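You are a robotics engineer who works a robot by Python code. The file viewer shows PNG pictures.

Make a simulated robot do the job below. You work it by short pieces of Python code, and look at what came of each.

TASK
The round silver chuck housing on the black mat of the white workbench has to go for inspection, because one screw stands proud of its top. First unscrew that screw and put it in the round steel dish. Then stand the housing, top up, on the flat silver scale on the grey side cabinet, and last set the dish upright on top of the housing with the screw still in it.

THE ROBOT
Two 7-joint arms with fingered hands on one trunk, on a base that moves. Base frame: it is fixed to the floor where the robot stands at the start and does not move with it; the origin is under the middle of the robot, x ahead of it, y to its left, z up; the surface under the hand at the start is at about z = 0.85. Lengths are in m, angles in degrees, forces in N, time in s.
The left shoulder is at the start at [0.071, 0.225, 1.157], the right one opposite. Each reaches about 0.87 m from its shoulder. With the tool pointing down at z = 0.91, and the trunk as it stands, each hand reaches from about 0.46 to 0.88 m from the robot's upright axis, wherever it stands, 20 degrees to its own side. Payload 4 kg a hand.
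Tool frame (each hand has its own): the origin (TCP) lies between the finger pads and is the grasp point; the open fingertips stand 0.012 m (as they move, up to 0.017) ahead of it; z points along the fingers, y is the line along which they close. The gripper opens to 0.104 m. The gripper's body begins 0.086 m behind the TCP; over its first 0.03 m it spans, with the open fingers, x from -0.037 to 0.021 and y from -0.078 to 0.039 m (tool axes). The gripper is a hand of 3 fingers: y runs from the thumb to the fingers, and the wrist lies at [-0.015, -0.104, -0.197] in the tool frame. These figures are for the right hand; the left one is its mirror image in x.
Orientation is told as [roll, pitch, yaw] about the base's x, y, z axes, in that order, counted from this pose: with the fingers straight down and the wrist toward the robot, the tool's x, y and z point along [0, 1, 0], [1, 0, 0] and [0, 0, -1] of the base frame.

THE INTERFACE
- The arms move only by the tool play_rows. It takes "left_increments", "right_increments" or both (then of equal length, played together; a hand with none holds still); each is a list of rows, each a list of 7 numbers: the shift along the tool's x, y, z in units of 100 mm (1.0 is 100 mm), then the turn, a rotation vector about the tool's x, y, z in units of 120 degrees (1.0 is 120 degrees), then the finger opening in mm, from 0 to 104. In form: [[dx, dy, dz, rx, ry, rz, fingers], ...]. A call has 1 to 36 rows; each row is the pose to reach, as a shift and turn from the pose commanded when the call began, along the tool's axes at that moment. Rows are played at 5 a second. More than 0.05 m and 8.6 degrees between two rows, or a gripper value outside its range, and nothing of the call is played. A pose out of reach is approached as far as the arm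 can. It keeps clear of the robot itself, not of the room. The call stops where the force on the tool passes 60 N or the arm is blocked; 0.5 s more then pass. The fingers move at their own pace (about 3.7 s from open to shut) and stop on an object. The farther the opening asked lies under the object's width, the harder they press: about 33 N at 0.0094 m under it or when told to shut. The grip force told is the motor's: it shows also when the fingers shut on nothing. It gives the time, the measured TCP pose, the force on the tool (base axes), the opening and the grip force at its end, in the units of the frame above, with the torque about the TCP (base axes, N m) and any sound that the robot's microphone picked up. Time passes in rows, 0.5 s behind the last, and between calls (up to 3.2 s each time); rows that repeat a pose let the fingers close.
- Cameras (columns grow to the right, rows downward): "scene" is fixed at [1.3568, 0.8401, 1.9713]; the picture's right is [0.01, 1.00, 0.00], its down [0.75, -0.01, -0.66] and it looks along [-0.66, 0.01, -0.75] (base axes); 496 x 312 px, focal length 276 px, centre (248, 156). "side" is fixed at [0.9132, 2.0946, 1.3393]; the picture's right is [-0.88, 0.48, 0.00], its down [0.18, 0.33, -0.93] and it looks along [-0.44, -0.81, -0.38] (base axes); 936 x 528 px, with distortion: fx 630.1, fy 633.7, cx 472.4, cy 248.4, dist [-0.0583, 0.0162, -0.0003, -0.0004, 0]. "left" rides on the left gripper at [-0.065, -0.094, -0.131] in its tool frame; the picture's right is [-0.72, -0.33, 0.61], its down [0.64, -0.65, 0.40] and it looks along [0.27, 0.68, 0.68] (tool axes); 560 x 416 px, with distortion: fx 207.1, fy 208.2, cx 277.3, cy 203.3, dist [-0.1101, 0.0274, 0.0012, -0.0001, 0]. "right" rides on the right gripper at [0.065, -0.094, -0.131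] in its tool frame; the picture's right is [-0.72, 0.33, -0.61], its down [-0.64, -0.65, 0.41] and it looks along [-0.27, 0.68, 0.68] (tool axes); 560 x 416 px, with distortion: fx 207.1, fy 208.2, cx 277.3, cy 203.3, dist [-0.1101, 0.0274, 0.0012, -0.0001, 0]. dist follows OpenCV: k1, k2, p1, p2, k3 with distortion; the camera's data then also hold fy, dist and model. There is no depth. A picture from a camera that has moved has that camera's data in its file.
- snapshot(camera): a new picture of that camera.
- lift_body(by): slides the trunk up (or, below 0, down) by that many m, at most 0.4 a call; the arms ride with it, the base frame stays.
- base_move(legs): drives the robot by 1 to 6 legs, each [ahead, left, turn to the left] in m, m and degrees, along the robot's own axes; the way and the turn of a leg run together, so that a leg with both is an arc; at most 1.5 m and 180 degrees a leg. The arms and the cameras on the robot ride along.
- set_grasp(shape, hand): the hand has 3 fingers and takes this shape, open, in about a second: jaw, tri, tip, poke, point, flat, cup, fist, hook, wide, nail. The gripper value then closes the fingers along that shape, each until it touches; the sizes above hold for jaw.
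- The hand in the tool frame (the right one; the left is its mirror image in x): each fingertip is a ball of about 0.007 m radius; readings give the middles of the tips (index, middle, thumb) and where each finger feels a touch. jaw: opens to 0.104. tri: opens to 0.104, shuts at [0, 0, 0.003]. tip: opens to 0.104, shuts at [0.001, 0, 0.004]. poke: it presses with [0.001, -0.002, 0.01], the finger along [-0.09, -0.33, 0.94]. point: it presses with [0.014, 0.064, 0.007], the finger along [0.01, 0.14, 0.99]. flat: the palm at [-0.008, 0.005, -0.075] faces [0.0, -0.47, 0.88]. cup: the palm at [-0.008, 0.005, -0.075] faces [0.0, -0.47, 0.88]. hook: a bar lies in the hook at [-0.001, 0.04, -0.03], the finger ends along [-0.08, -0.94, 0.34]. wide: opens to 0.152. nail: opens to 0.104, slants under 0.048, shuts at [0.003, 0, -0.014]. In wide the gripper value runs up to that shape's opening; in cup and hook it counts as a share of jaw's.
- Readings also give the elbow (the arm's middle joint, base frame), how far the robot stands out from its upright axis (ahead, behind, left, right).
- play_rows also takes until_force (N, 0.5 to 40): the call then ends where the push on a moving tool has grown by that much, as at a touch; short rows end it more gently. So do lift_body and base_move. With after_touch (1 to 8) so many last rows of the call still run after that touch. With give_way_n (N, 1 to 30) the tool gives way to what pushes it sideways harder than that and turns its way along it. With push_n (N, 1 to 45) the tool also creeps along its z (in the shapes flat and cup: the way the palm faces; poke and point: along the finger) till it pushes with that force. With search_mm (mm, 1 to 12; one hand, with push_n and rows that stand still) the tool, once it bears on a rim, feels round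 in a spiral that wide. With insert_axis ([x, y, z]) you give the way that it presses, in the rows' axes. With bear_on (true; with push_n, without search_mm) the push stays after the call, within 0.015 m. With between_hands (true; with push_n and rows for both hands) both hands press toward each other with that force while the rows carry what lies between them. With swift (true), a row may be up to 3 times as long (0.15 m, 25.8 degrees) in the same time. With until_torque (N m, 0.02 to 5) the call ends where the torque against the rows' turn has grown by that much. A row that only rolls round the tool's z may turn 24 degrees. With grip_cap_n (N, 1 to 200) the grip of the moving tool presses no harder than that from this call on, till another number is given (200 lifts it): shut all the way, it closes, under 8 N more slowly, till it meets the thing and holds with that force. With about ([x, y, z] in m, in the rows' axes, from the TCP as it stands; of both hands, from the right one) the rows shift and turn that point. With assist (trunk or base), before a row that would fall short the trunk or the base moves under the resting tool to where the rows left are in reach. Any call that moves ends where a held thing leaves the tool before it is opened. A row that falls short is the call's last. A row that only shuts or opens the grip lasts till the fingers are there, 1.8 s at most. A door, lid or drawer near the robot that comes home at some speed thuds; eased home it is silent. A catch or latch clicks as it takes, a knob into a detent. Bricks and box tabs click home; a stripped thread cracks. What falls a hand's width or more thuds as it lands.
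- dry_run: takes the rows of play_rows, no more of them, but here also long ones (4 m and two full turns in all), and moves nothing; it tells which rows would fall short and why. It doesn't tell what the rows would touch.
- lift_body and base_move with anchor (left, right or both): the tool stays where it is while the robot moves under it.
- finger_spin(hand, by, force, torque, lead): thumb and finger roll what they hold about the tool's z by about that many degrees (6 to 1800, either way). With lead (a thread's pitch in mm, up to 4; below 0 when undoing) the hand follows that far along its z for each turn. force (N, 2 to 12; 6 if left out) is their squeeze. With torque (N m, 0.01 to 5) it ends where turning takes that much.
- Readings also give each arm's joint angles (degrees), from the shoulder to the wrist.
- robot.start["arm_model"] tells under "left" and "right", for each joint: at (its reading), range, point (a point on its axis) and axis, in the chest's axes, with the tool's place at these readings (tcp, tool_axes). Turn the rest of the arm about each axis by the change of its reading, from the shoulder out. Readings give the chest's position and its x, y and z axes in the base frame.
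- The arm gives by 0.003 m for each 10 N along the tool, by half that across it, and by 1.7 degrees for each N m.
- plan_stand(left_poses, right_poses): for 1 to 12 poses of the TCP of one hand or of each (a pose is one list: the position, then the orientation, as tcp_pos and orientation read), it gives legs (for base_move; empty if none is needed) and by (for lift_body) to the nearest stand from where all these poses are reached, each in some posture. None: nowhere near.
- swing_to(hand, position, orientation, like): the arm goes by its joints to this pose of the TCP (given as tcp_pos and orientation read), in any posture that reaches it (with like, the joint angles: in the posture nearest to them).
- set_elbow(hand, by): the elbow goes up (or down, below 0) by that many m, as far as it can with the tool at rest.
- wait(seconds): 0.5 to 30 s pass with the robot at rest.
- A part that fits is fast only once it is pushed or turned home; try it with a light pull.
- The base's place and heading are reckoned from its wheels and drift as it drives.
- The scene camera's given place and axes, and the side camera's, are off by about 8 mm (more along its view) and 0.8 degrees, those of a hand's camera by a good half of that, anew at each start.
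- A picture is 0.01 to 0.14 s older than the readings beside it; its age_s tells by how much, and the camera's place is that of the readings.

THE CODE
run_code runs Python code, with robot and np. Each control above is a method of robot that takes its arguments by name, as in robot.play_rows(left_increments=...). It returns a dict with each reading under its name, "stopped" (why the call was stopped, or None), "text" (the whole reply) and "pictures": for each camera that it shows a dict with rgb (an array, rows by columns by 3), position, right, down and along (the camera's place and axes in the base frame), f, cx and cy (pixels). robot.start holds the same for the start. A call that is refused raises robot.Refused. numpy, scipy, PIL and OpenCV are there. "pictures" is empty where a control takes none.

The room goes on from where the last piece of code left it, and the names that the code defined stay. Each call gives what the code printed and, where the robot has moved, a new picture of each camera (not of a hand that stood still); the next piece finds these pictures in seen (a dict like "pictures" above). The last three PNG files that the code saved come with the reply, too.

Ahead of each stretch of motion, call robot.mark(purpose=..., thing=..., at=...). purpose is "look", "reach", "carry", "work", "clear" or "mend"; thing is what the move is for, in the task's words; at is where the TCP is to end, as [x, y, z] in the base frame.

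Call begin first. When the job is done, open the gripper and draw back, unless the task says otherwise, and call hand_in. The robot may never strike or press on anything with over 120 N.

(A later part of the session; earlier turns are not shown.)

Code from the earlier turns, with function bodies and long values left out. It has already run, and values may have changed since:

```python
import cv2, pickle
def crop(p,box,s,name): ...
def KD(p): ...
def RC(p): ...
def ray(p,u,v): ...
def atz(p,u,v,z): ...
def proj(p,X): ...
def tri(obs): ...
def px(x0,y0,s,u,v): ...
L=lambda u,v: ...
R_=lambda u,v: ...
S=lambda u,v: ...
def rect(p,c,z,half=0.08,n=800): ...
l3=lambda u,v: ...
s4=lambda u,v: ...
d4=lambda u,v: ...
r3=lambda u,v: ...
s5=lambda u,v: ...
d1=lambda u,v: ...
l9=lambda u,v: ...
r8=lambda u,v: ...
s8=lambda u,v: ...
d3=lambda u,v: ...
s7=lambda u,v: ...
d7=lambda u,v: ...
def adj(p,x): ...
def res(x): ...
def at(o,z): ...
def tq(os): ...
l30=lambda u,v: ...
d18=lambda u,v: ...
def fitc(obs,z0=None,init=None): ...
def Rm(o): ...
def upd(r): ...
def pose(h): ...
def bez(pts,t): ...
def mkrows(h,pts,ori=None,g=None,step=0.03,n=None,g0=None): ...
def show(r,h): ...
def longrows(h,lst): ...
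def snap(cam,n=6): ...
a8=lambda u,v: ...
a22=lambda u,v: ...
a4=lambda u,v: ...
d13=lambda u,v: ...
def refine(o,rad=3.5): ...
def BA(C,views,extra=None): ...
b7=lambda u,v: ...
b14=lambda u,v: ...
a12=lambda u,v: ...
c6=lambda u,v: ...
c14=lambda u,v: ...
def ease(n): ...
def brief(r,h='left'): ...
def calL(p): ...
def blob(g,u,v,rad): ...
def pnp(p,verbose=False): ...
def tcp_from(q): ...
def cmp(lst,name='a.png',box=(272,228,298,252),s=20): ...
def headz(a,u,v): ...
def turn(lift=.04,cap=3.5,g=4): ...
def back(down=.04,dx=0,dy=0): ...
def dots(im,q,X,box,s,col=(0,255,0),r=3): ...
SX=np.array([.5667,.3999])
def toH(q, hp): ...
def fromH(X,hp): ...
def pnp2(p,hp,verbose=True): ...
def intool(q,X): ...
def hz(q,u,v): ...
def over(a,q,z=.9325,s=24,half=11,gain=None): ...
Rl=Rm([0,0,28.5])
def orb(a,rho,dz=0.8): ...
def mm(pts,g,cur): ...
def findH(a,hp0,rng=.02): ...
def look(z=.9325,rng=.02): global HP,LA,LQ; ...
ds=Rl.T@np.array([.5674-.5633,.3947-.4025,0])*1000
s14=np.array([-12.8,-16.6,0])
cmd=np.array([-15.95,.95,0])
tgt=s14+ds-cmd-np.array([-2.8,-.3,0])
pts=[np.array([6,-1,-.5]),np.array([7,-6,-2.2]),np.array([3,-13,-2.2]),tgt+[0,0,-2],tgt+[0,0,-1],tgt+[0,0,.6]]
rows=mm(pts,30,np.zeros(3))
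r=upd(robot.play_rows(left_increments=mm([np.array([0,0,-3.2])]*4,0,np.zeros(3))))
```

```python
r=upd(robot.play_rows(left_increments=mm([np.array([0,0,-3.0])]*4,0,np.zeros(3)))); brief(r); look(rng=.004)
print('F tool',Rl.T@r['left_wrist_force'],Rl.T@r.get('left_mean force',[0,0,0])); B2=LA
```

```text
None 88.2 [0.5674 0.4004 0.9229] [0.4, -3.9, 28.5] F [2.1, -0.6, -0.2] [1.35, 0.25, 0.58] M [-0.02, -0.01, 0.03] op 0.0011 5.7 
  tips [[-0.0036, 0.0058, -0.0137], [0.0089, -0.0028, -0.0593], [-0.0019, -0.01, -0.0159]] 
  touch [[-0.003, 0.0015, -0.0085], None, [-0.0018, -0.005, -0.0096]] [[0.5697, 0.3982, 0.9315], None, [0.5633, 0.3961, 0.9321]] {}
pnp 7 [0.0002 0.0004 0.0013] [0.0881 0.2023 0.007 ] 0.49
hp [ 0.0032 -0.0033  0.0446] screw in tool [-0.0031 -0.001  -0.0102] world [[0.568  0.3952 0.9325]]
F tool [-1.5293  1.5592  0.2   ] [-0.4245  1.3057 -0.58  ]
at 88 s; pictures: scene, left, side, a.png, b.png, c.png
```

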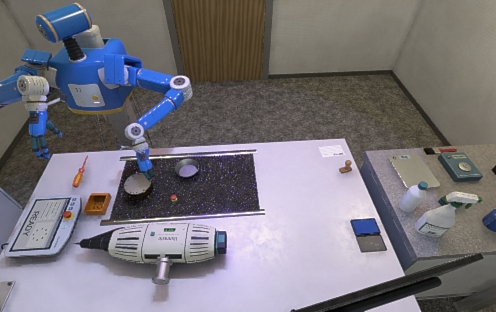

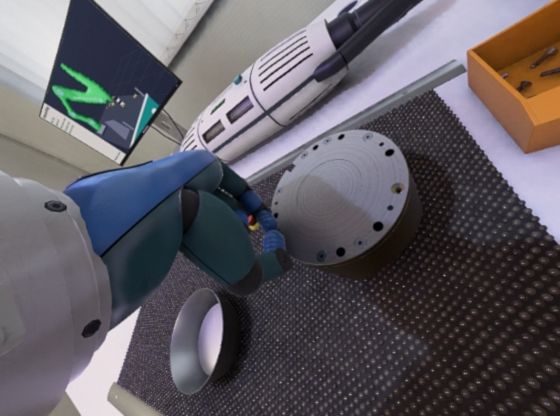

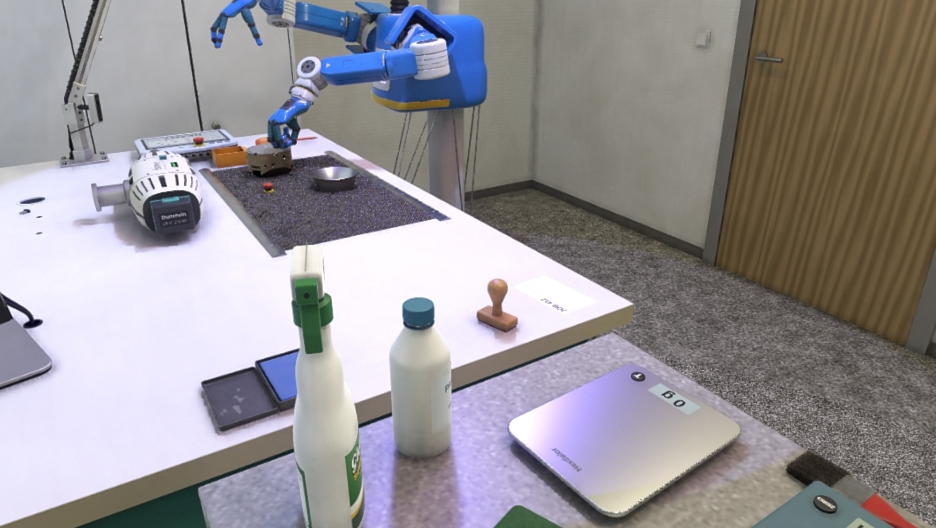

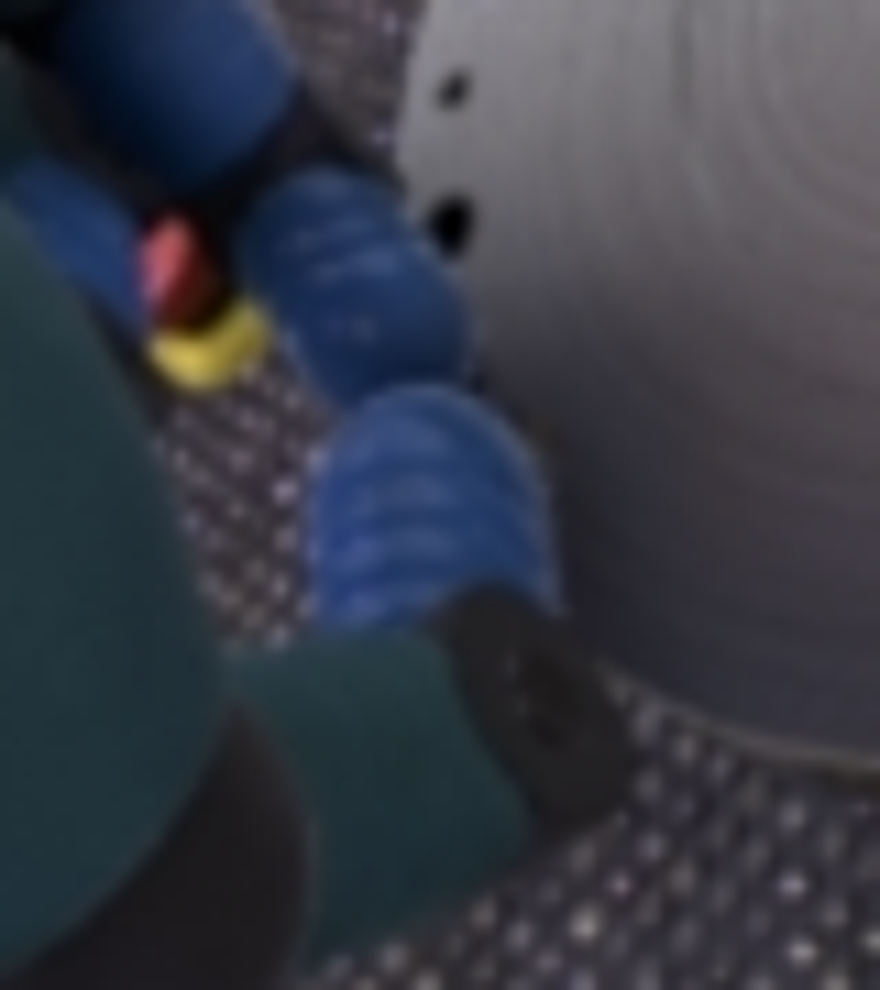

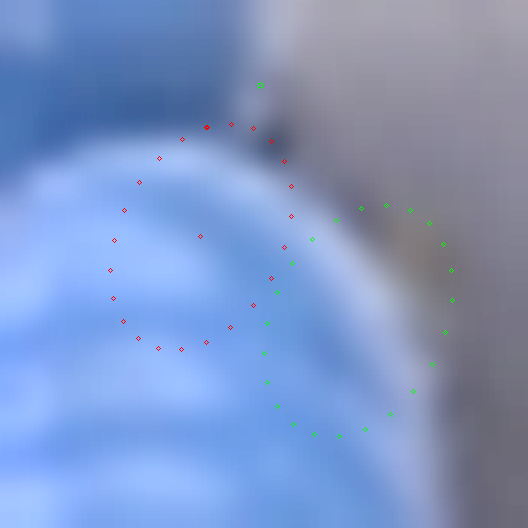

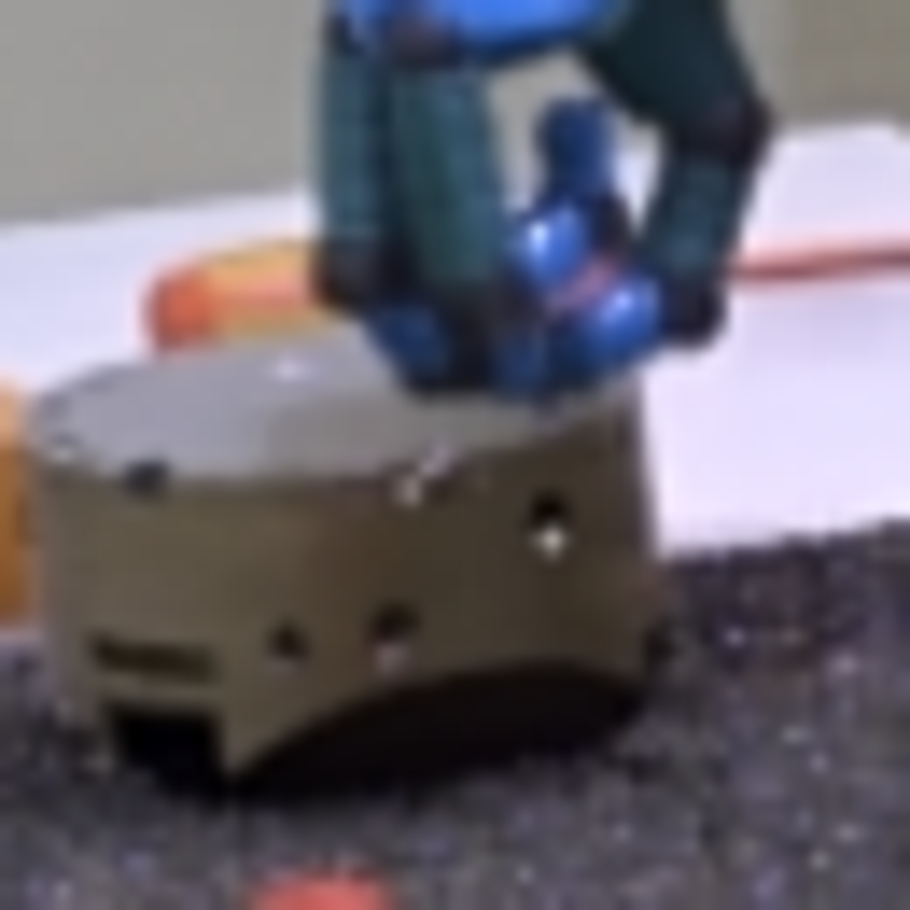

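```python
r=upd(robot.play_rows(left_increments=mm([np.array([0,0.3,.6])]*4,0,np.zeros(3)),grip_cap_n=18)); brief(r); look(rng=.004)
print('F tool',Rl.T@r['left_wrist_force'],Rl.T@r.get('left_mean force',[0,0,0])); B3=LA
```

```text
None 89.4 [0.5665 0.4001 0.923 ] [0.4, -3.9, 28.5] F [1.2, -0.6, 1.9] [0.45, -0.56, 2.24] M [0.0, 0.04, -0.01] op 0.0001 18.0 
  tips [[-0.0064, 0.0049, -0.0138], [0.0094, -0.0024, -0.0572], [-0.0035, -0.0087, -0.0152]] 
  touch [[-0.0045, 0.0004, -0.0084], None, [-0.0038, -0.0047, -0.0081]] [[0.5685, 0.396, 0.9314], None, [0.5637, 0.3942, 0.9307]] {}
pnp 5 [-0.0003 -0.0001  0.0005] [0.0434 0.075  0.1296] 0.1
hp [ 0.003  -0.0044  0.0469] screw in tool [-0.004  -0.0014 -0.0103] world [[0.5677 0.394  0.9325]]
F tool [-1.0999  0.7683 -1.9   ] [-0.7069  0.1283 -2.24  ]
at 89 s; pictures: scene, side, a.png, b.png, c.png
```

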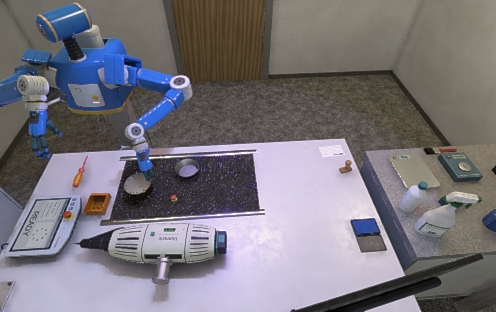

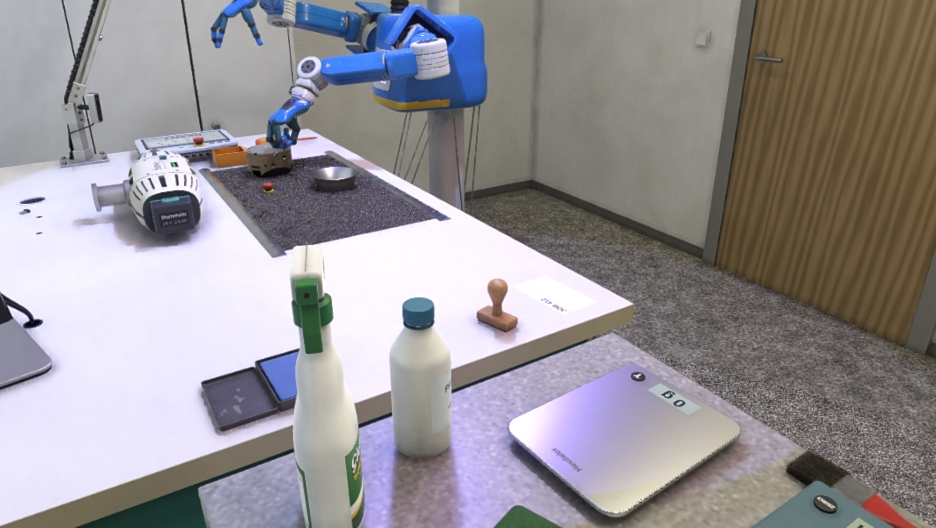

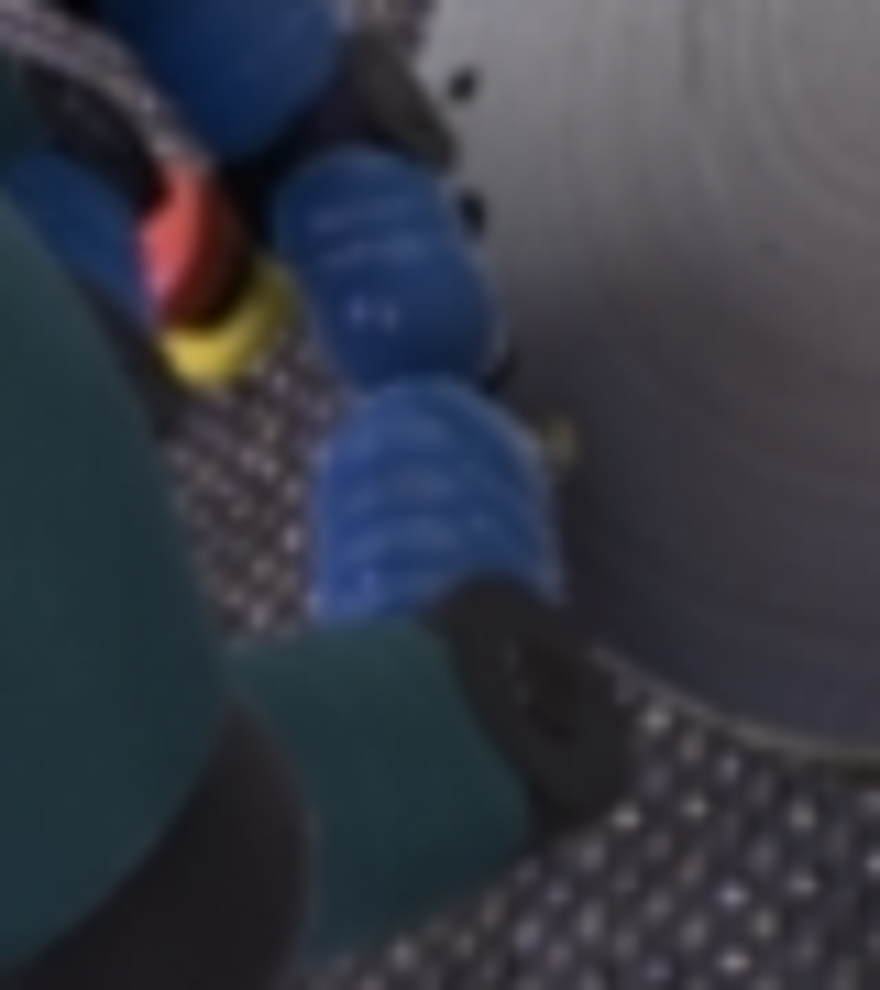

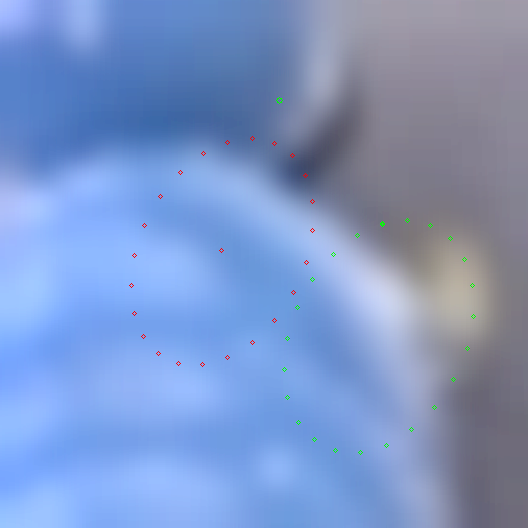

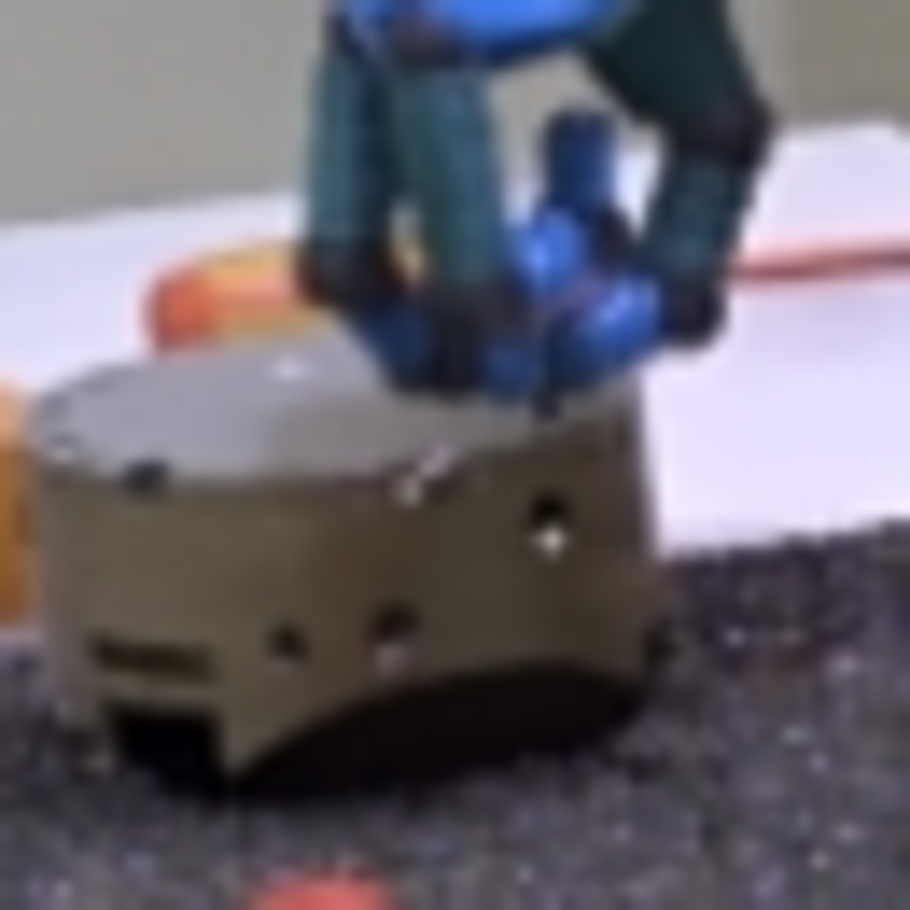

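```python
_,Rt=pose('left'); UP=Rt.T@np.array([0,0,1.]); print(UP)
def rot(a,g,sh=(0,0,0)): return [*map(float,np.array(sh)/100),*map(float,UP*a/120),g]
AB=[-0.0037,-0.0014,-0.010]
rows=[rot(a,0) for a in(15,40,65,80)]
print(robot.dry_run(left_increments=rows)['text'])
r=upd(robot.play_rows(left_increments=rows,about=AB,swift=True)); brief(r); print(r['left_joint angles'],r['left_elbow']); look(rng=.008)
```

```text
[ 0.007   0.068  -0.9977]
every row is in reach
left fingertips at the last pose, as now bent (base frame): [[0.573, 0.406, 0.936], [0.562, 0.39, 0.978], [0.574, 0.391, 0.936]]
None 90.7 [0.5615 0.3957 0.9233] [0.0, -4.3, 108.6] F [-2.6, 1.2, 2.1] None M [-0.04, -0.05, -0.05] op 0.0 18.0 
  tips [[-0.0046, 0.005, -0.0141], [0.0085, -0.0029, -0.0586], [-0.0015, -0.0095, -0.0152]] 
  touch [[-0.0041, -0.0002, -0.0087], None, [-0.0032, -0.005, -0.0079]] [[0.5657, 0.3962, 0.932], None, [0.5663, 0.3914, 0.9308]] {}
[68.2, 64.2, -70.4, 88.5, 64.9, -116.1, 142.8] [0.314, 0.4504, 1.1579]
pnp 7 [ 0.0005 -0.0016 -0.0006] [-0.1449 -0.1235 -0.0482] 0.19
hp [ 0.0034 -0.0031  0.046 ] screw in tool [-0.0047 -0.002  -0.01  ] world [[0.5681 0.3954 0.9325]]
at 91 s; pictures: scene, left, side, a.png, b.png, c.png
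```

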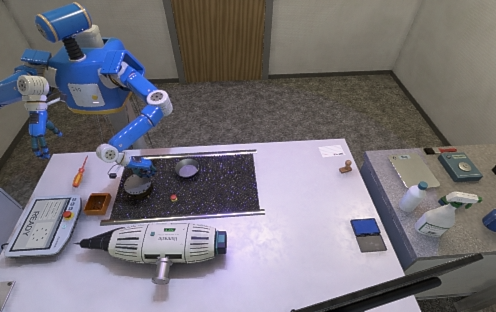

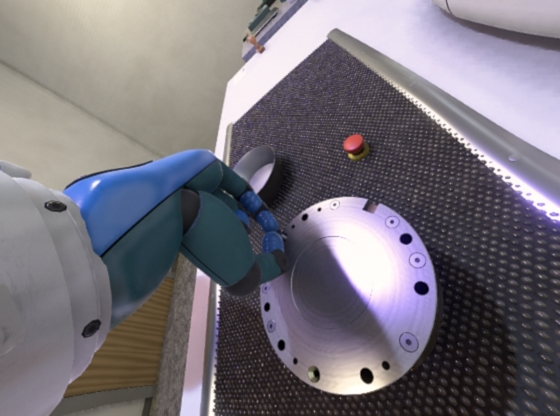

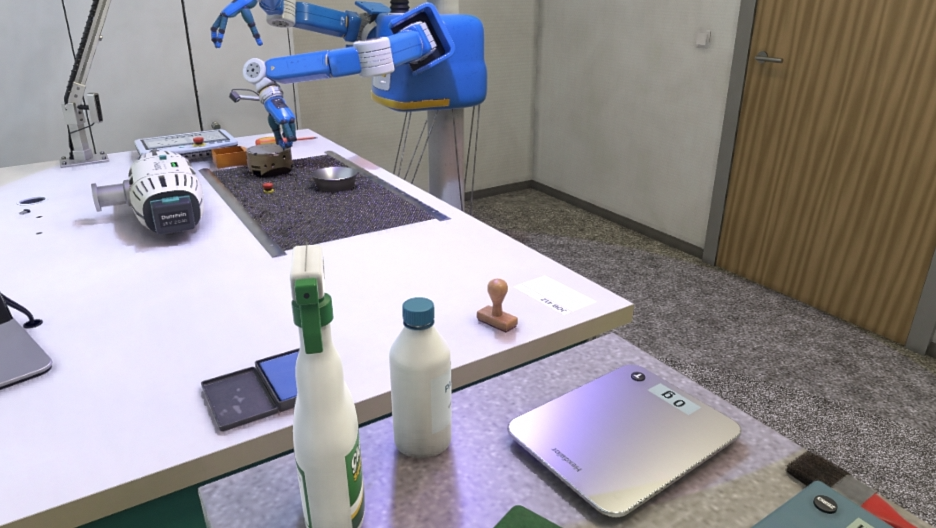

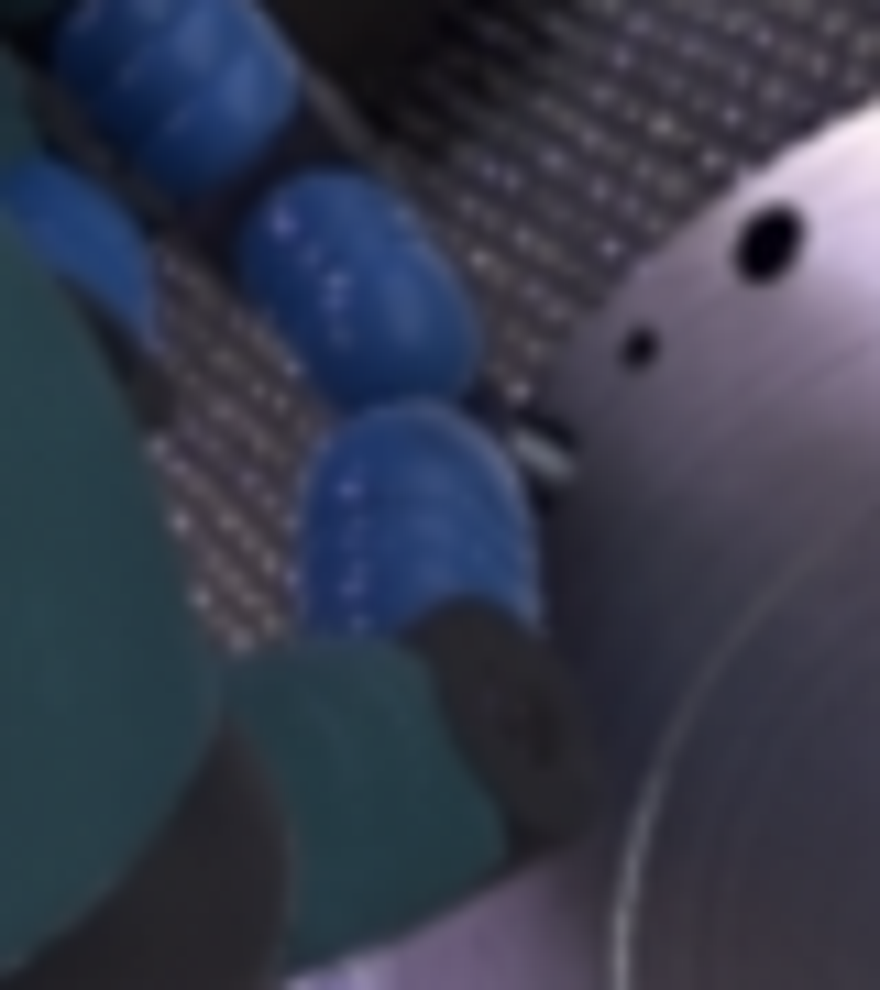

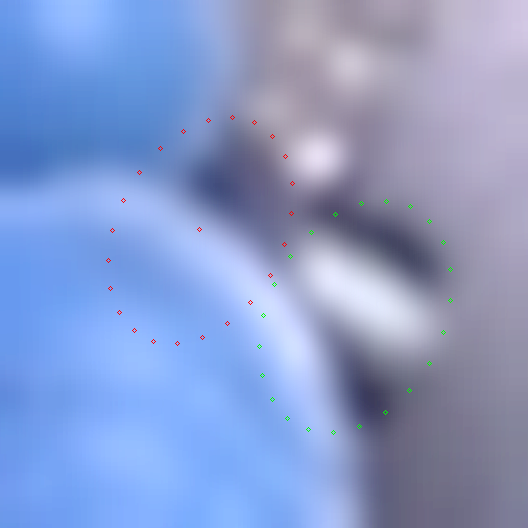

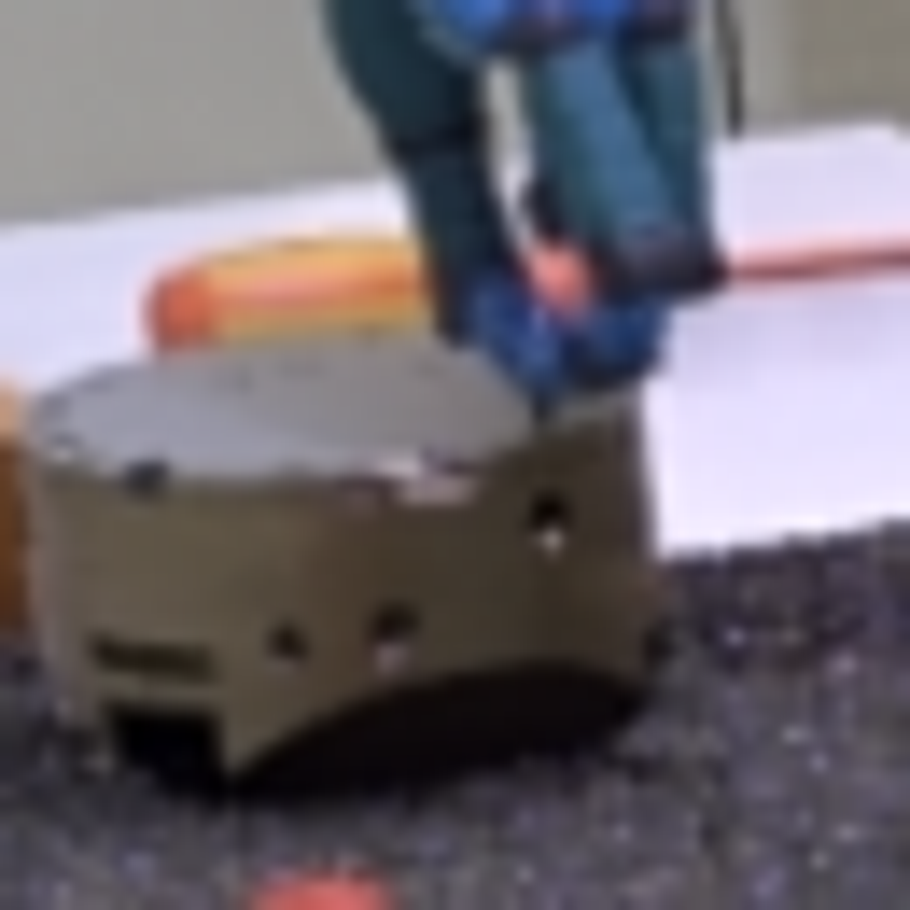

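```python
r=upd(robot.play_rows(left_increments=[rot(0,16)]*2)); brief(r); look(rng=.004); C0=(LA,LQ)
def sock(a,q,z0):
    g=a['rgb'].astype(float).mean(2); u,v=proj(q,[*SX,z0])[0]; x0,y0=int(u)-10,int(v)-10
    big=cv2.GaussianBlur(cv2.resize(g[y0:y0+20,x0:x0+20],None,fx=20,fy=20,interpolation=cv2.INTER_LANCZOS4),(0,0),10)
    yy,xx=np.mgrid[0:400,0:400]; U=x0+(xx+.5)/20-.5; V=y0+(yy+.5)/20-.5
    m=np.where(np.hypot(U-u,V-v)<1.6,big,1e9); i=np.unravel_index(m.argmin(),m.shape); return hz(q,U[i],V[i])
print(sock(LA,LQ,.9326))
```

```text
None 92.0 [0.565  0.3956 0.921 ] [0.1, -4.0, 108.4] F [0.0, 0.0, 0.2] [-0.61, 0.41, 0.91] M [-0.02, -0.01, -0.01] op 0.0169 0.1 
  tips [[-0.0028, 0.0159, -0.0139], [0.0081, -0.0036, -0.0475], [-0.0015, -0.0159, -0.0148]] 
  touch None  {}
pnp 7 [-0.0011  0.0003  0.0014] [-0.0624 -0.0907 -0.0551] 0.16
hp [ 0.0024 -0.0028  0.045 ] screw in tool [-0.0036 -0.0013 -0.0109] world [[0.5671 0.3957 0.9325]]
(0.9325, 0.46)
at 92 s; pictures: scene, left, side, a.png, b.png, c.png
```

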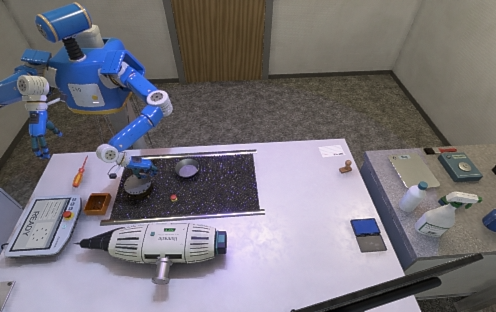

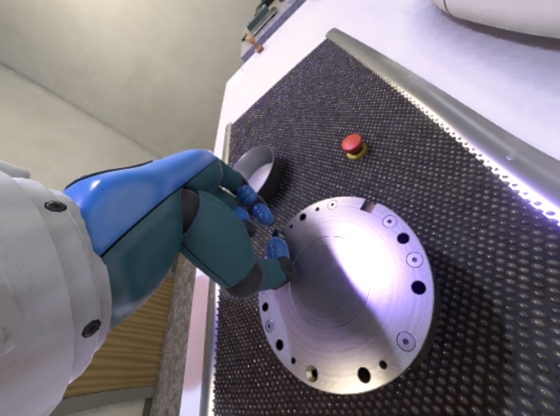

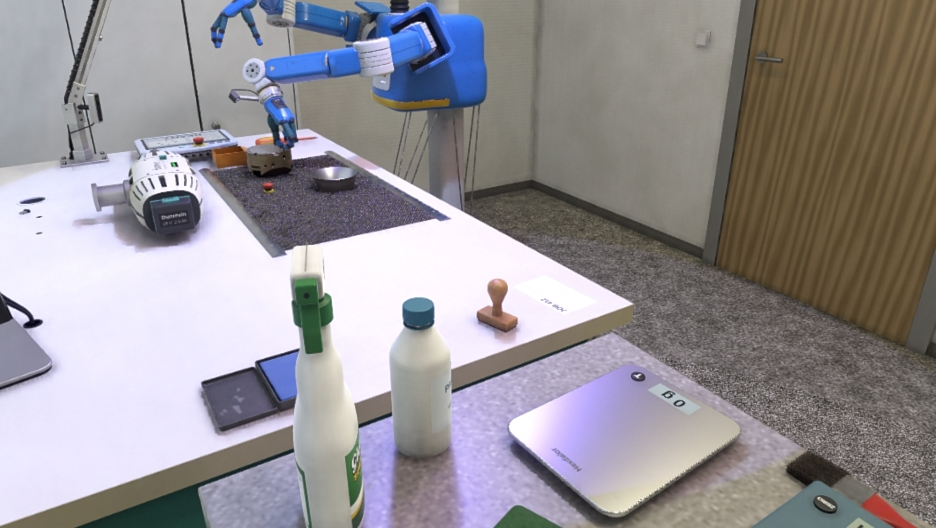

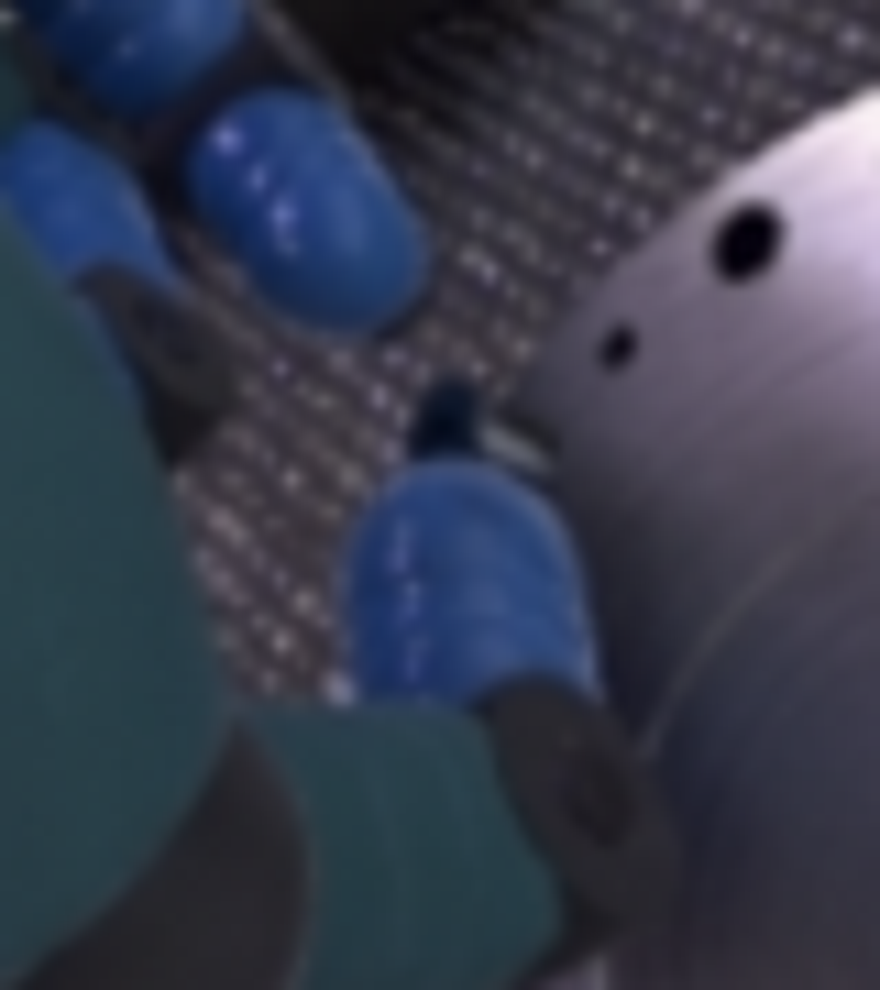

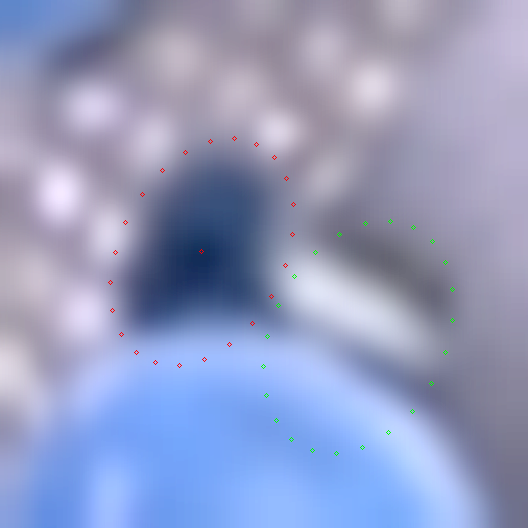

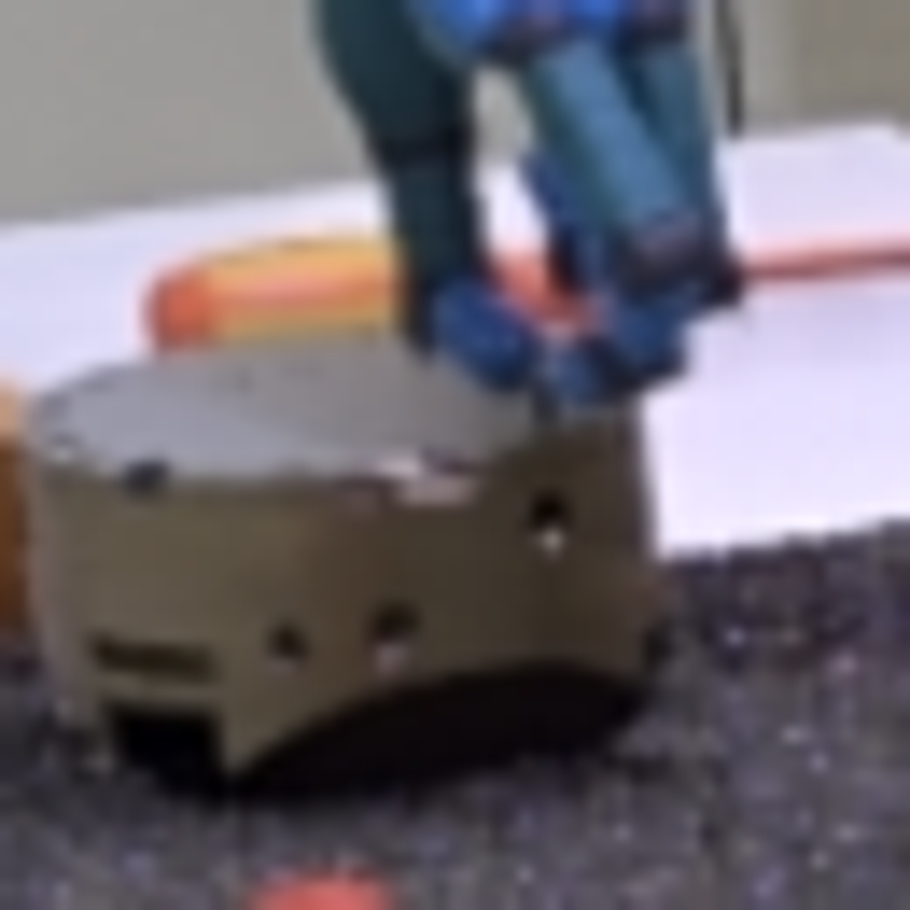

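```python
SW=210
def wind(sh=(0,0,0),cap=18):
    rows=[rot(-SW*e,16,np.array(sh)*e) for e in ease(11)]+[rot(-SW,16,sh)]+[rot(-SW,0,sh)]*2
    r=upd(robot.play_rows(left_increments=rows,about=AB,swift=True,grip_cap_n=cap)); brief(r); return r
print(robot.dry_run(left_increments=[rot(-SW*e,16) for e in ease(11)])['text'])
r=wind((0,0,-.4)); look(rng=.006)
```

```text
every row is in reach
left fingertips at the last pose, as now bent (base frame): [[0.558, 0.382, 0.937], [0.573, 0.402, 0.969], [0.565, 0.413, 0.936]]
None 96.7 [0.5717 0.3932 0.9237] [0.3, -3.6, -101.4] F [0.5, -1.7, 1.0] [0.05, -0.72, 0.51] M [0.01, 0.03, 0.0] op 0.0015 12.3 
  tips [[-0.004, 0.006, -0.0129], [0.0083, -0.0029, -0.0543], [-0.0022, -0.0107, -0.0158]] 
  touch [[-0.0046, 0.0016, -0.0087], None, [-0.0038, -0.0053, -0.0086]] [[0.5669, 0.3931, 0.9325], None, [0.5691, 0.3997, 0.9319]] {}
pnp 2 [-0.0009 -0.0013  0.0008] [-0.0313 -0.0274 -0.3881] 0.01
hp [ 0.0015 -0.0071 -0.0141] screw in tool [-0.0009 -0.     -0.0083] world [[0.5688 0.3932 0.9325]]
at 97 s; pictures: scene, left, side, a.png, b.png, c.png
```

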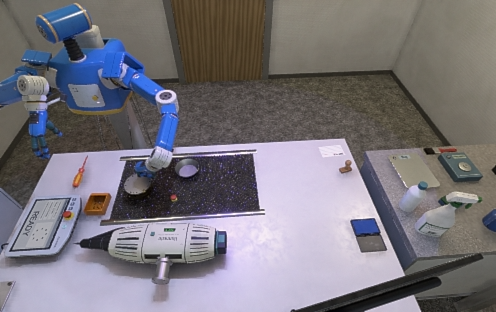

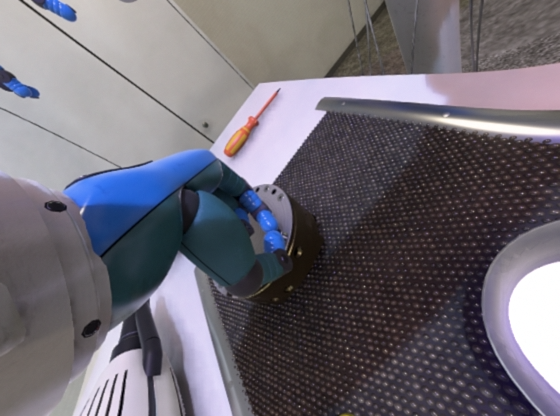

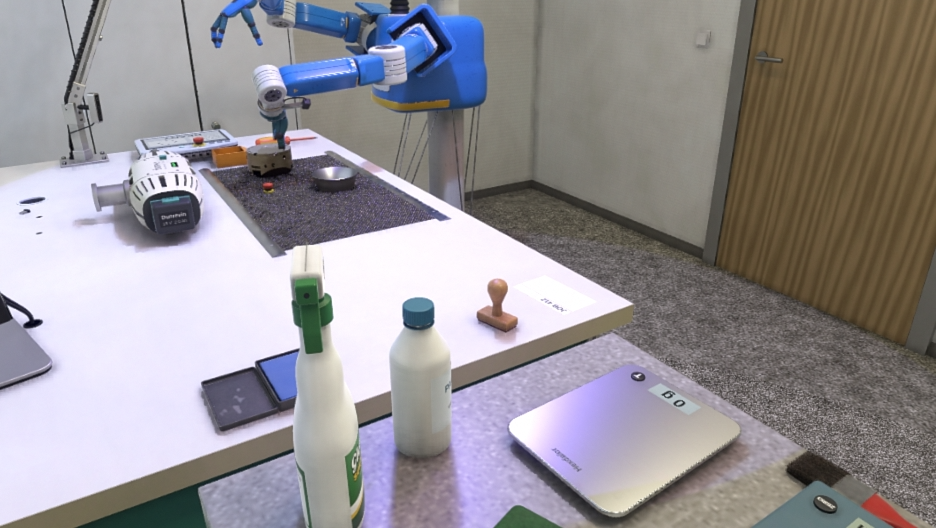

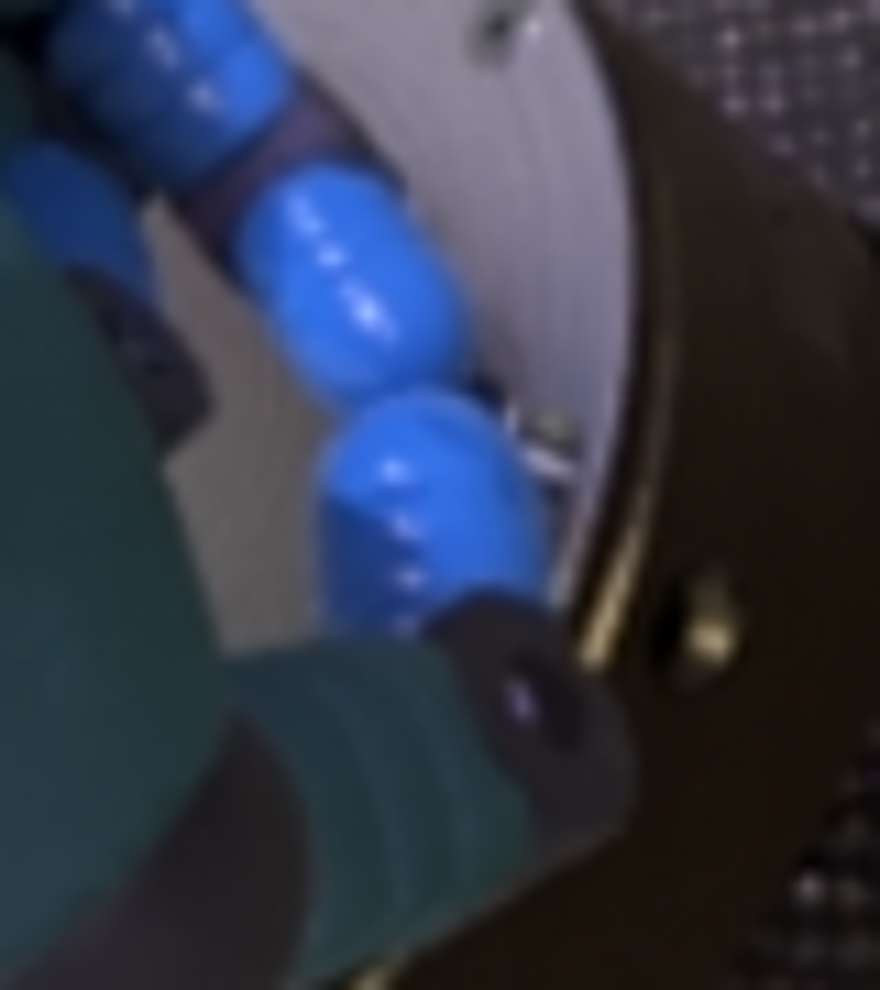

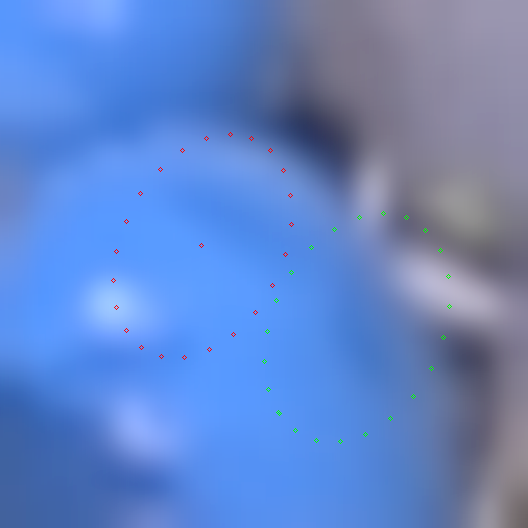

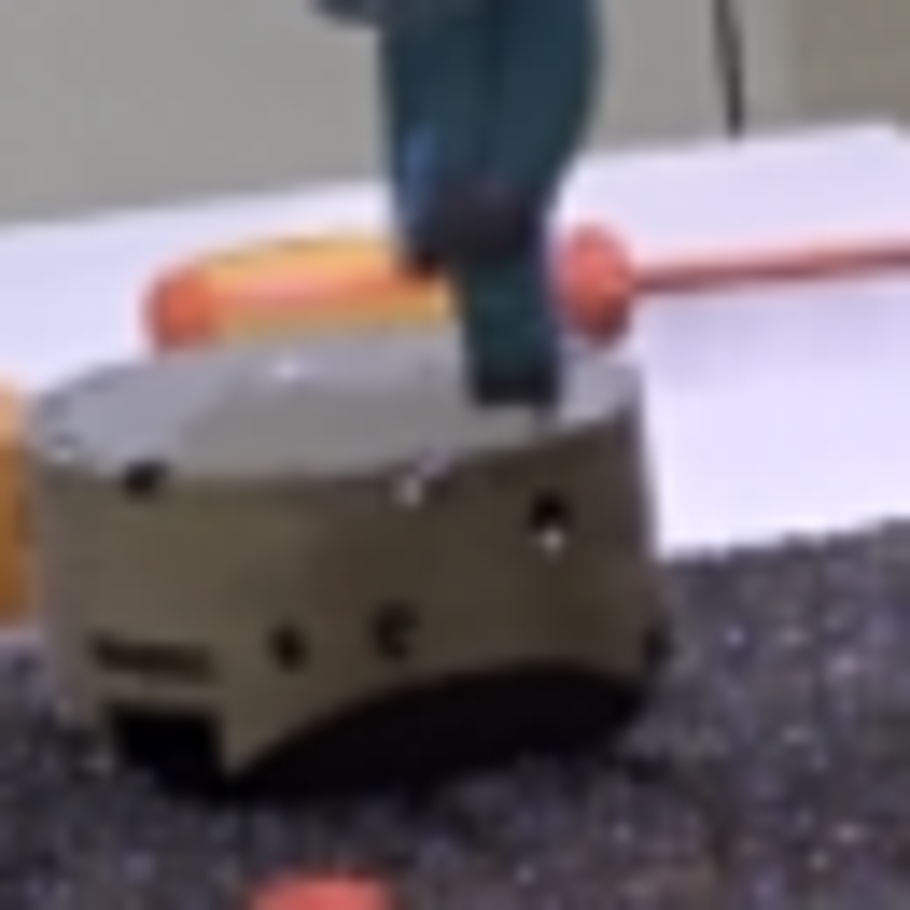

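```python
HP=np.array([.003,-.003,.0455])
rows=[rot(SW*e,0,(0,0,.4*min(1,e*8))) for e in ease(11)]
r=upd(robot.play_rows(left_increments=rows,about=AB,swift=True)); brief(r); look(rng=.006)
```

```text
None 99.8 [0.5621 0.3968 0.9216] [0.1, -4.1, 108.6] F [-5.9, 3.0, 2.1] None M [-0.03, -0.05, -0.03] op 0.0 17.7 
  tips [[-0.0046, 0.0029, -0.0143], [0.0084, -0.0024, -0.0592], [-0.0002, -0.006, -0.0158]] 
  touch None  {}
pnp 7 [-0.0005  0.0005  0.0015] [-0.0749 -0.1002 -0.3604] 0.1
hp [ 0.0055 -0.0035  0.0218] screw in tool [-0.0073 -0.0039 -0.0103] world [[0.5712 0.3958 0.9325]]
at 100 s; pictures: scene, left, side, a.png, b.png, c.png
```

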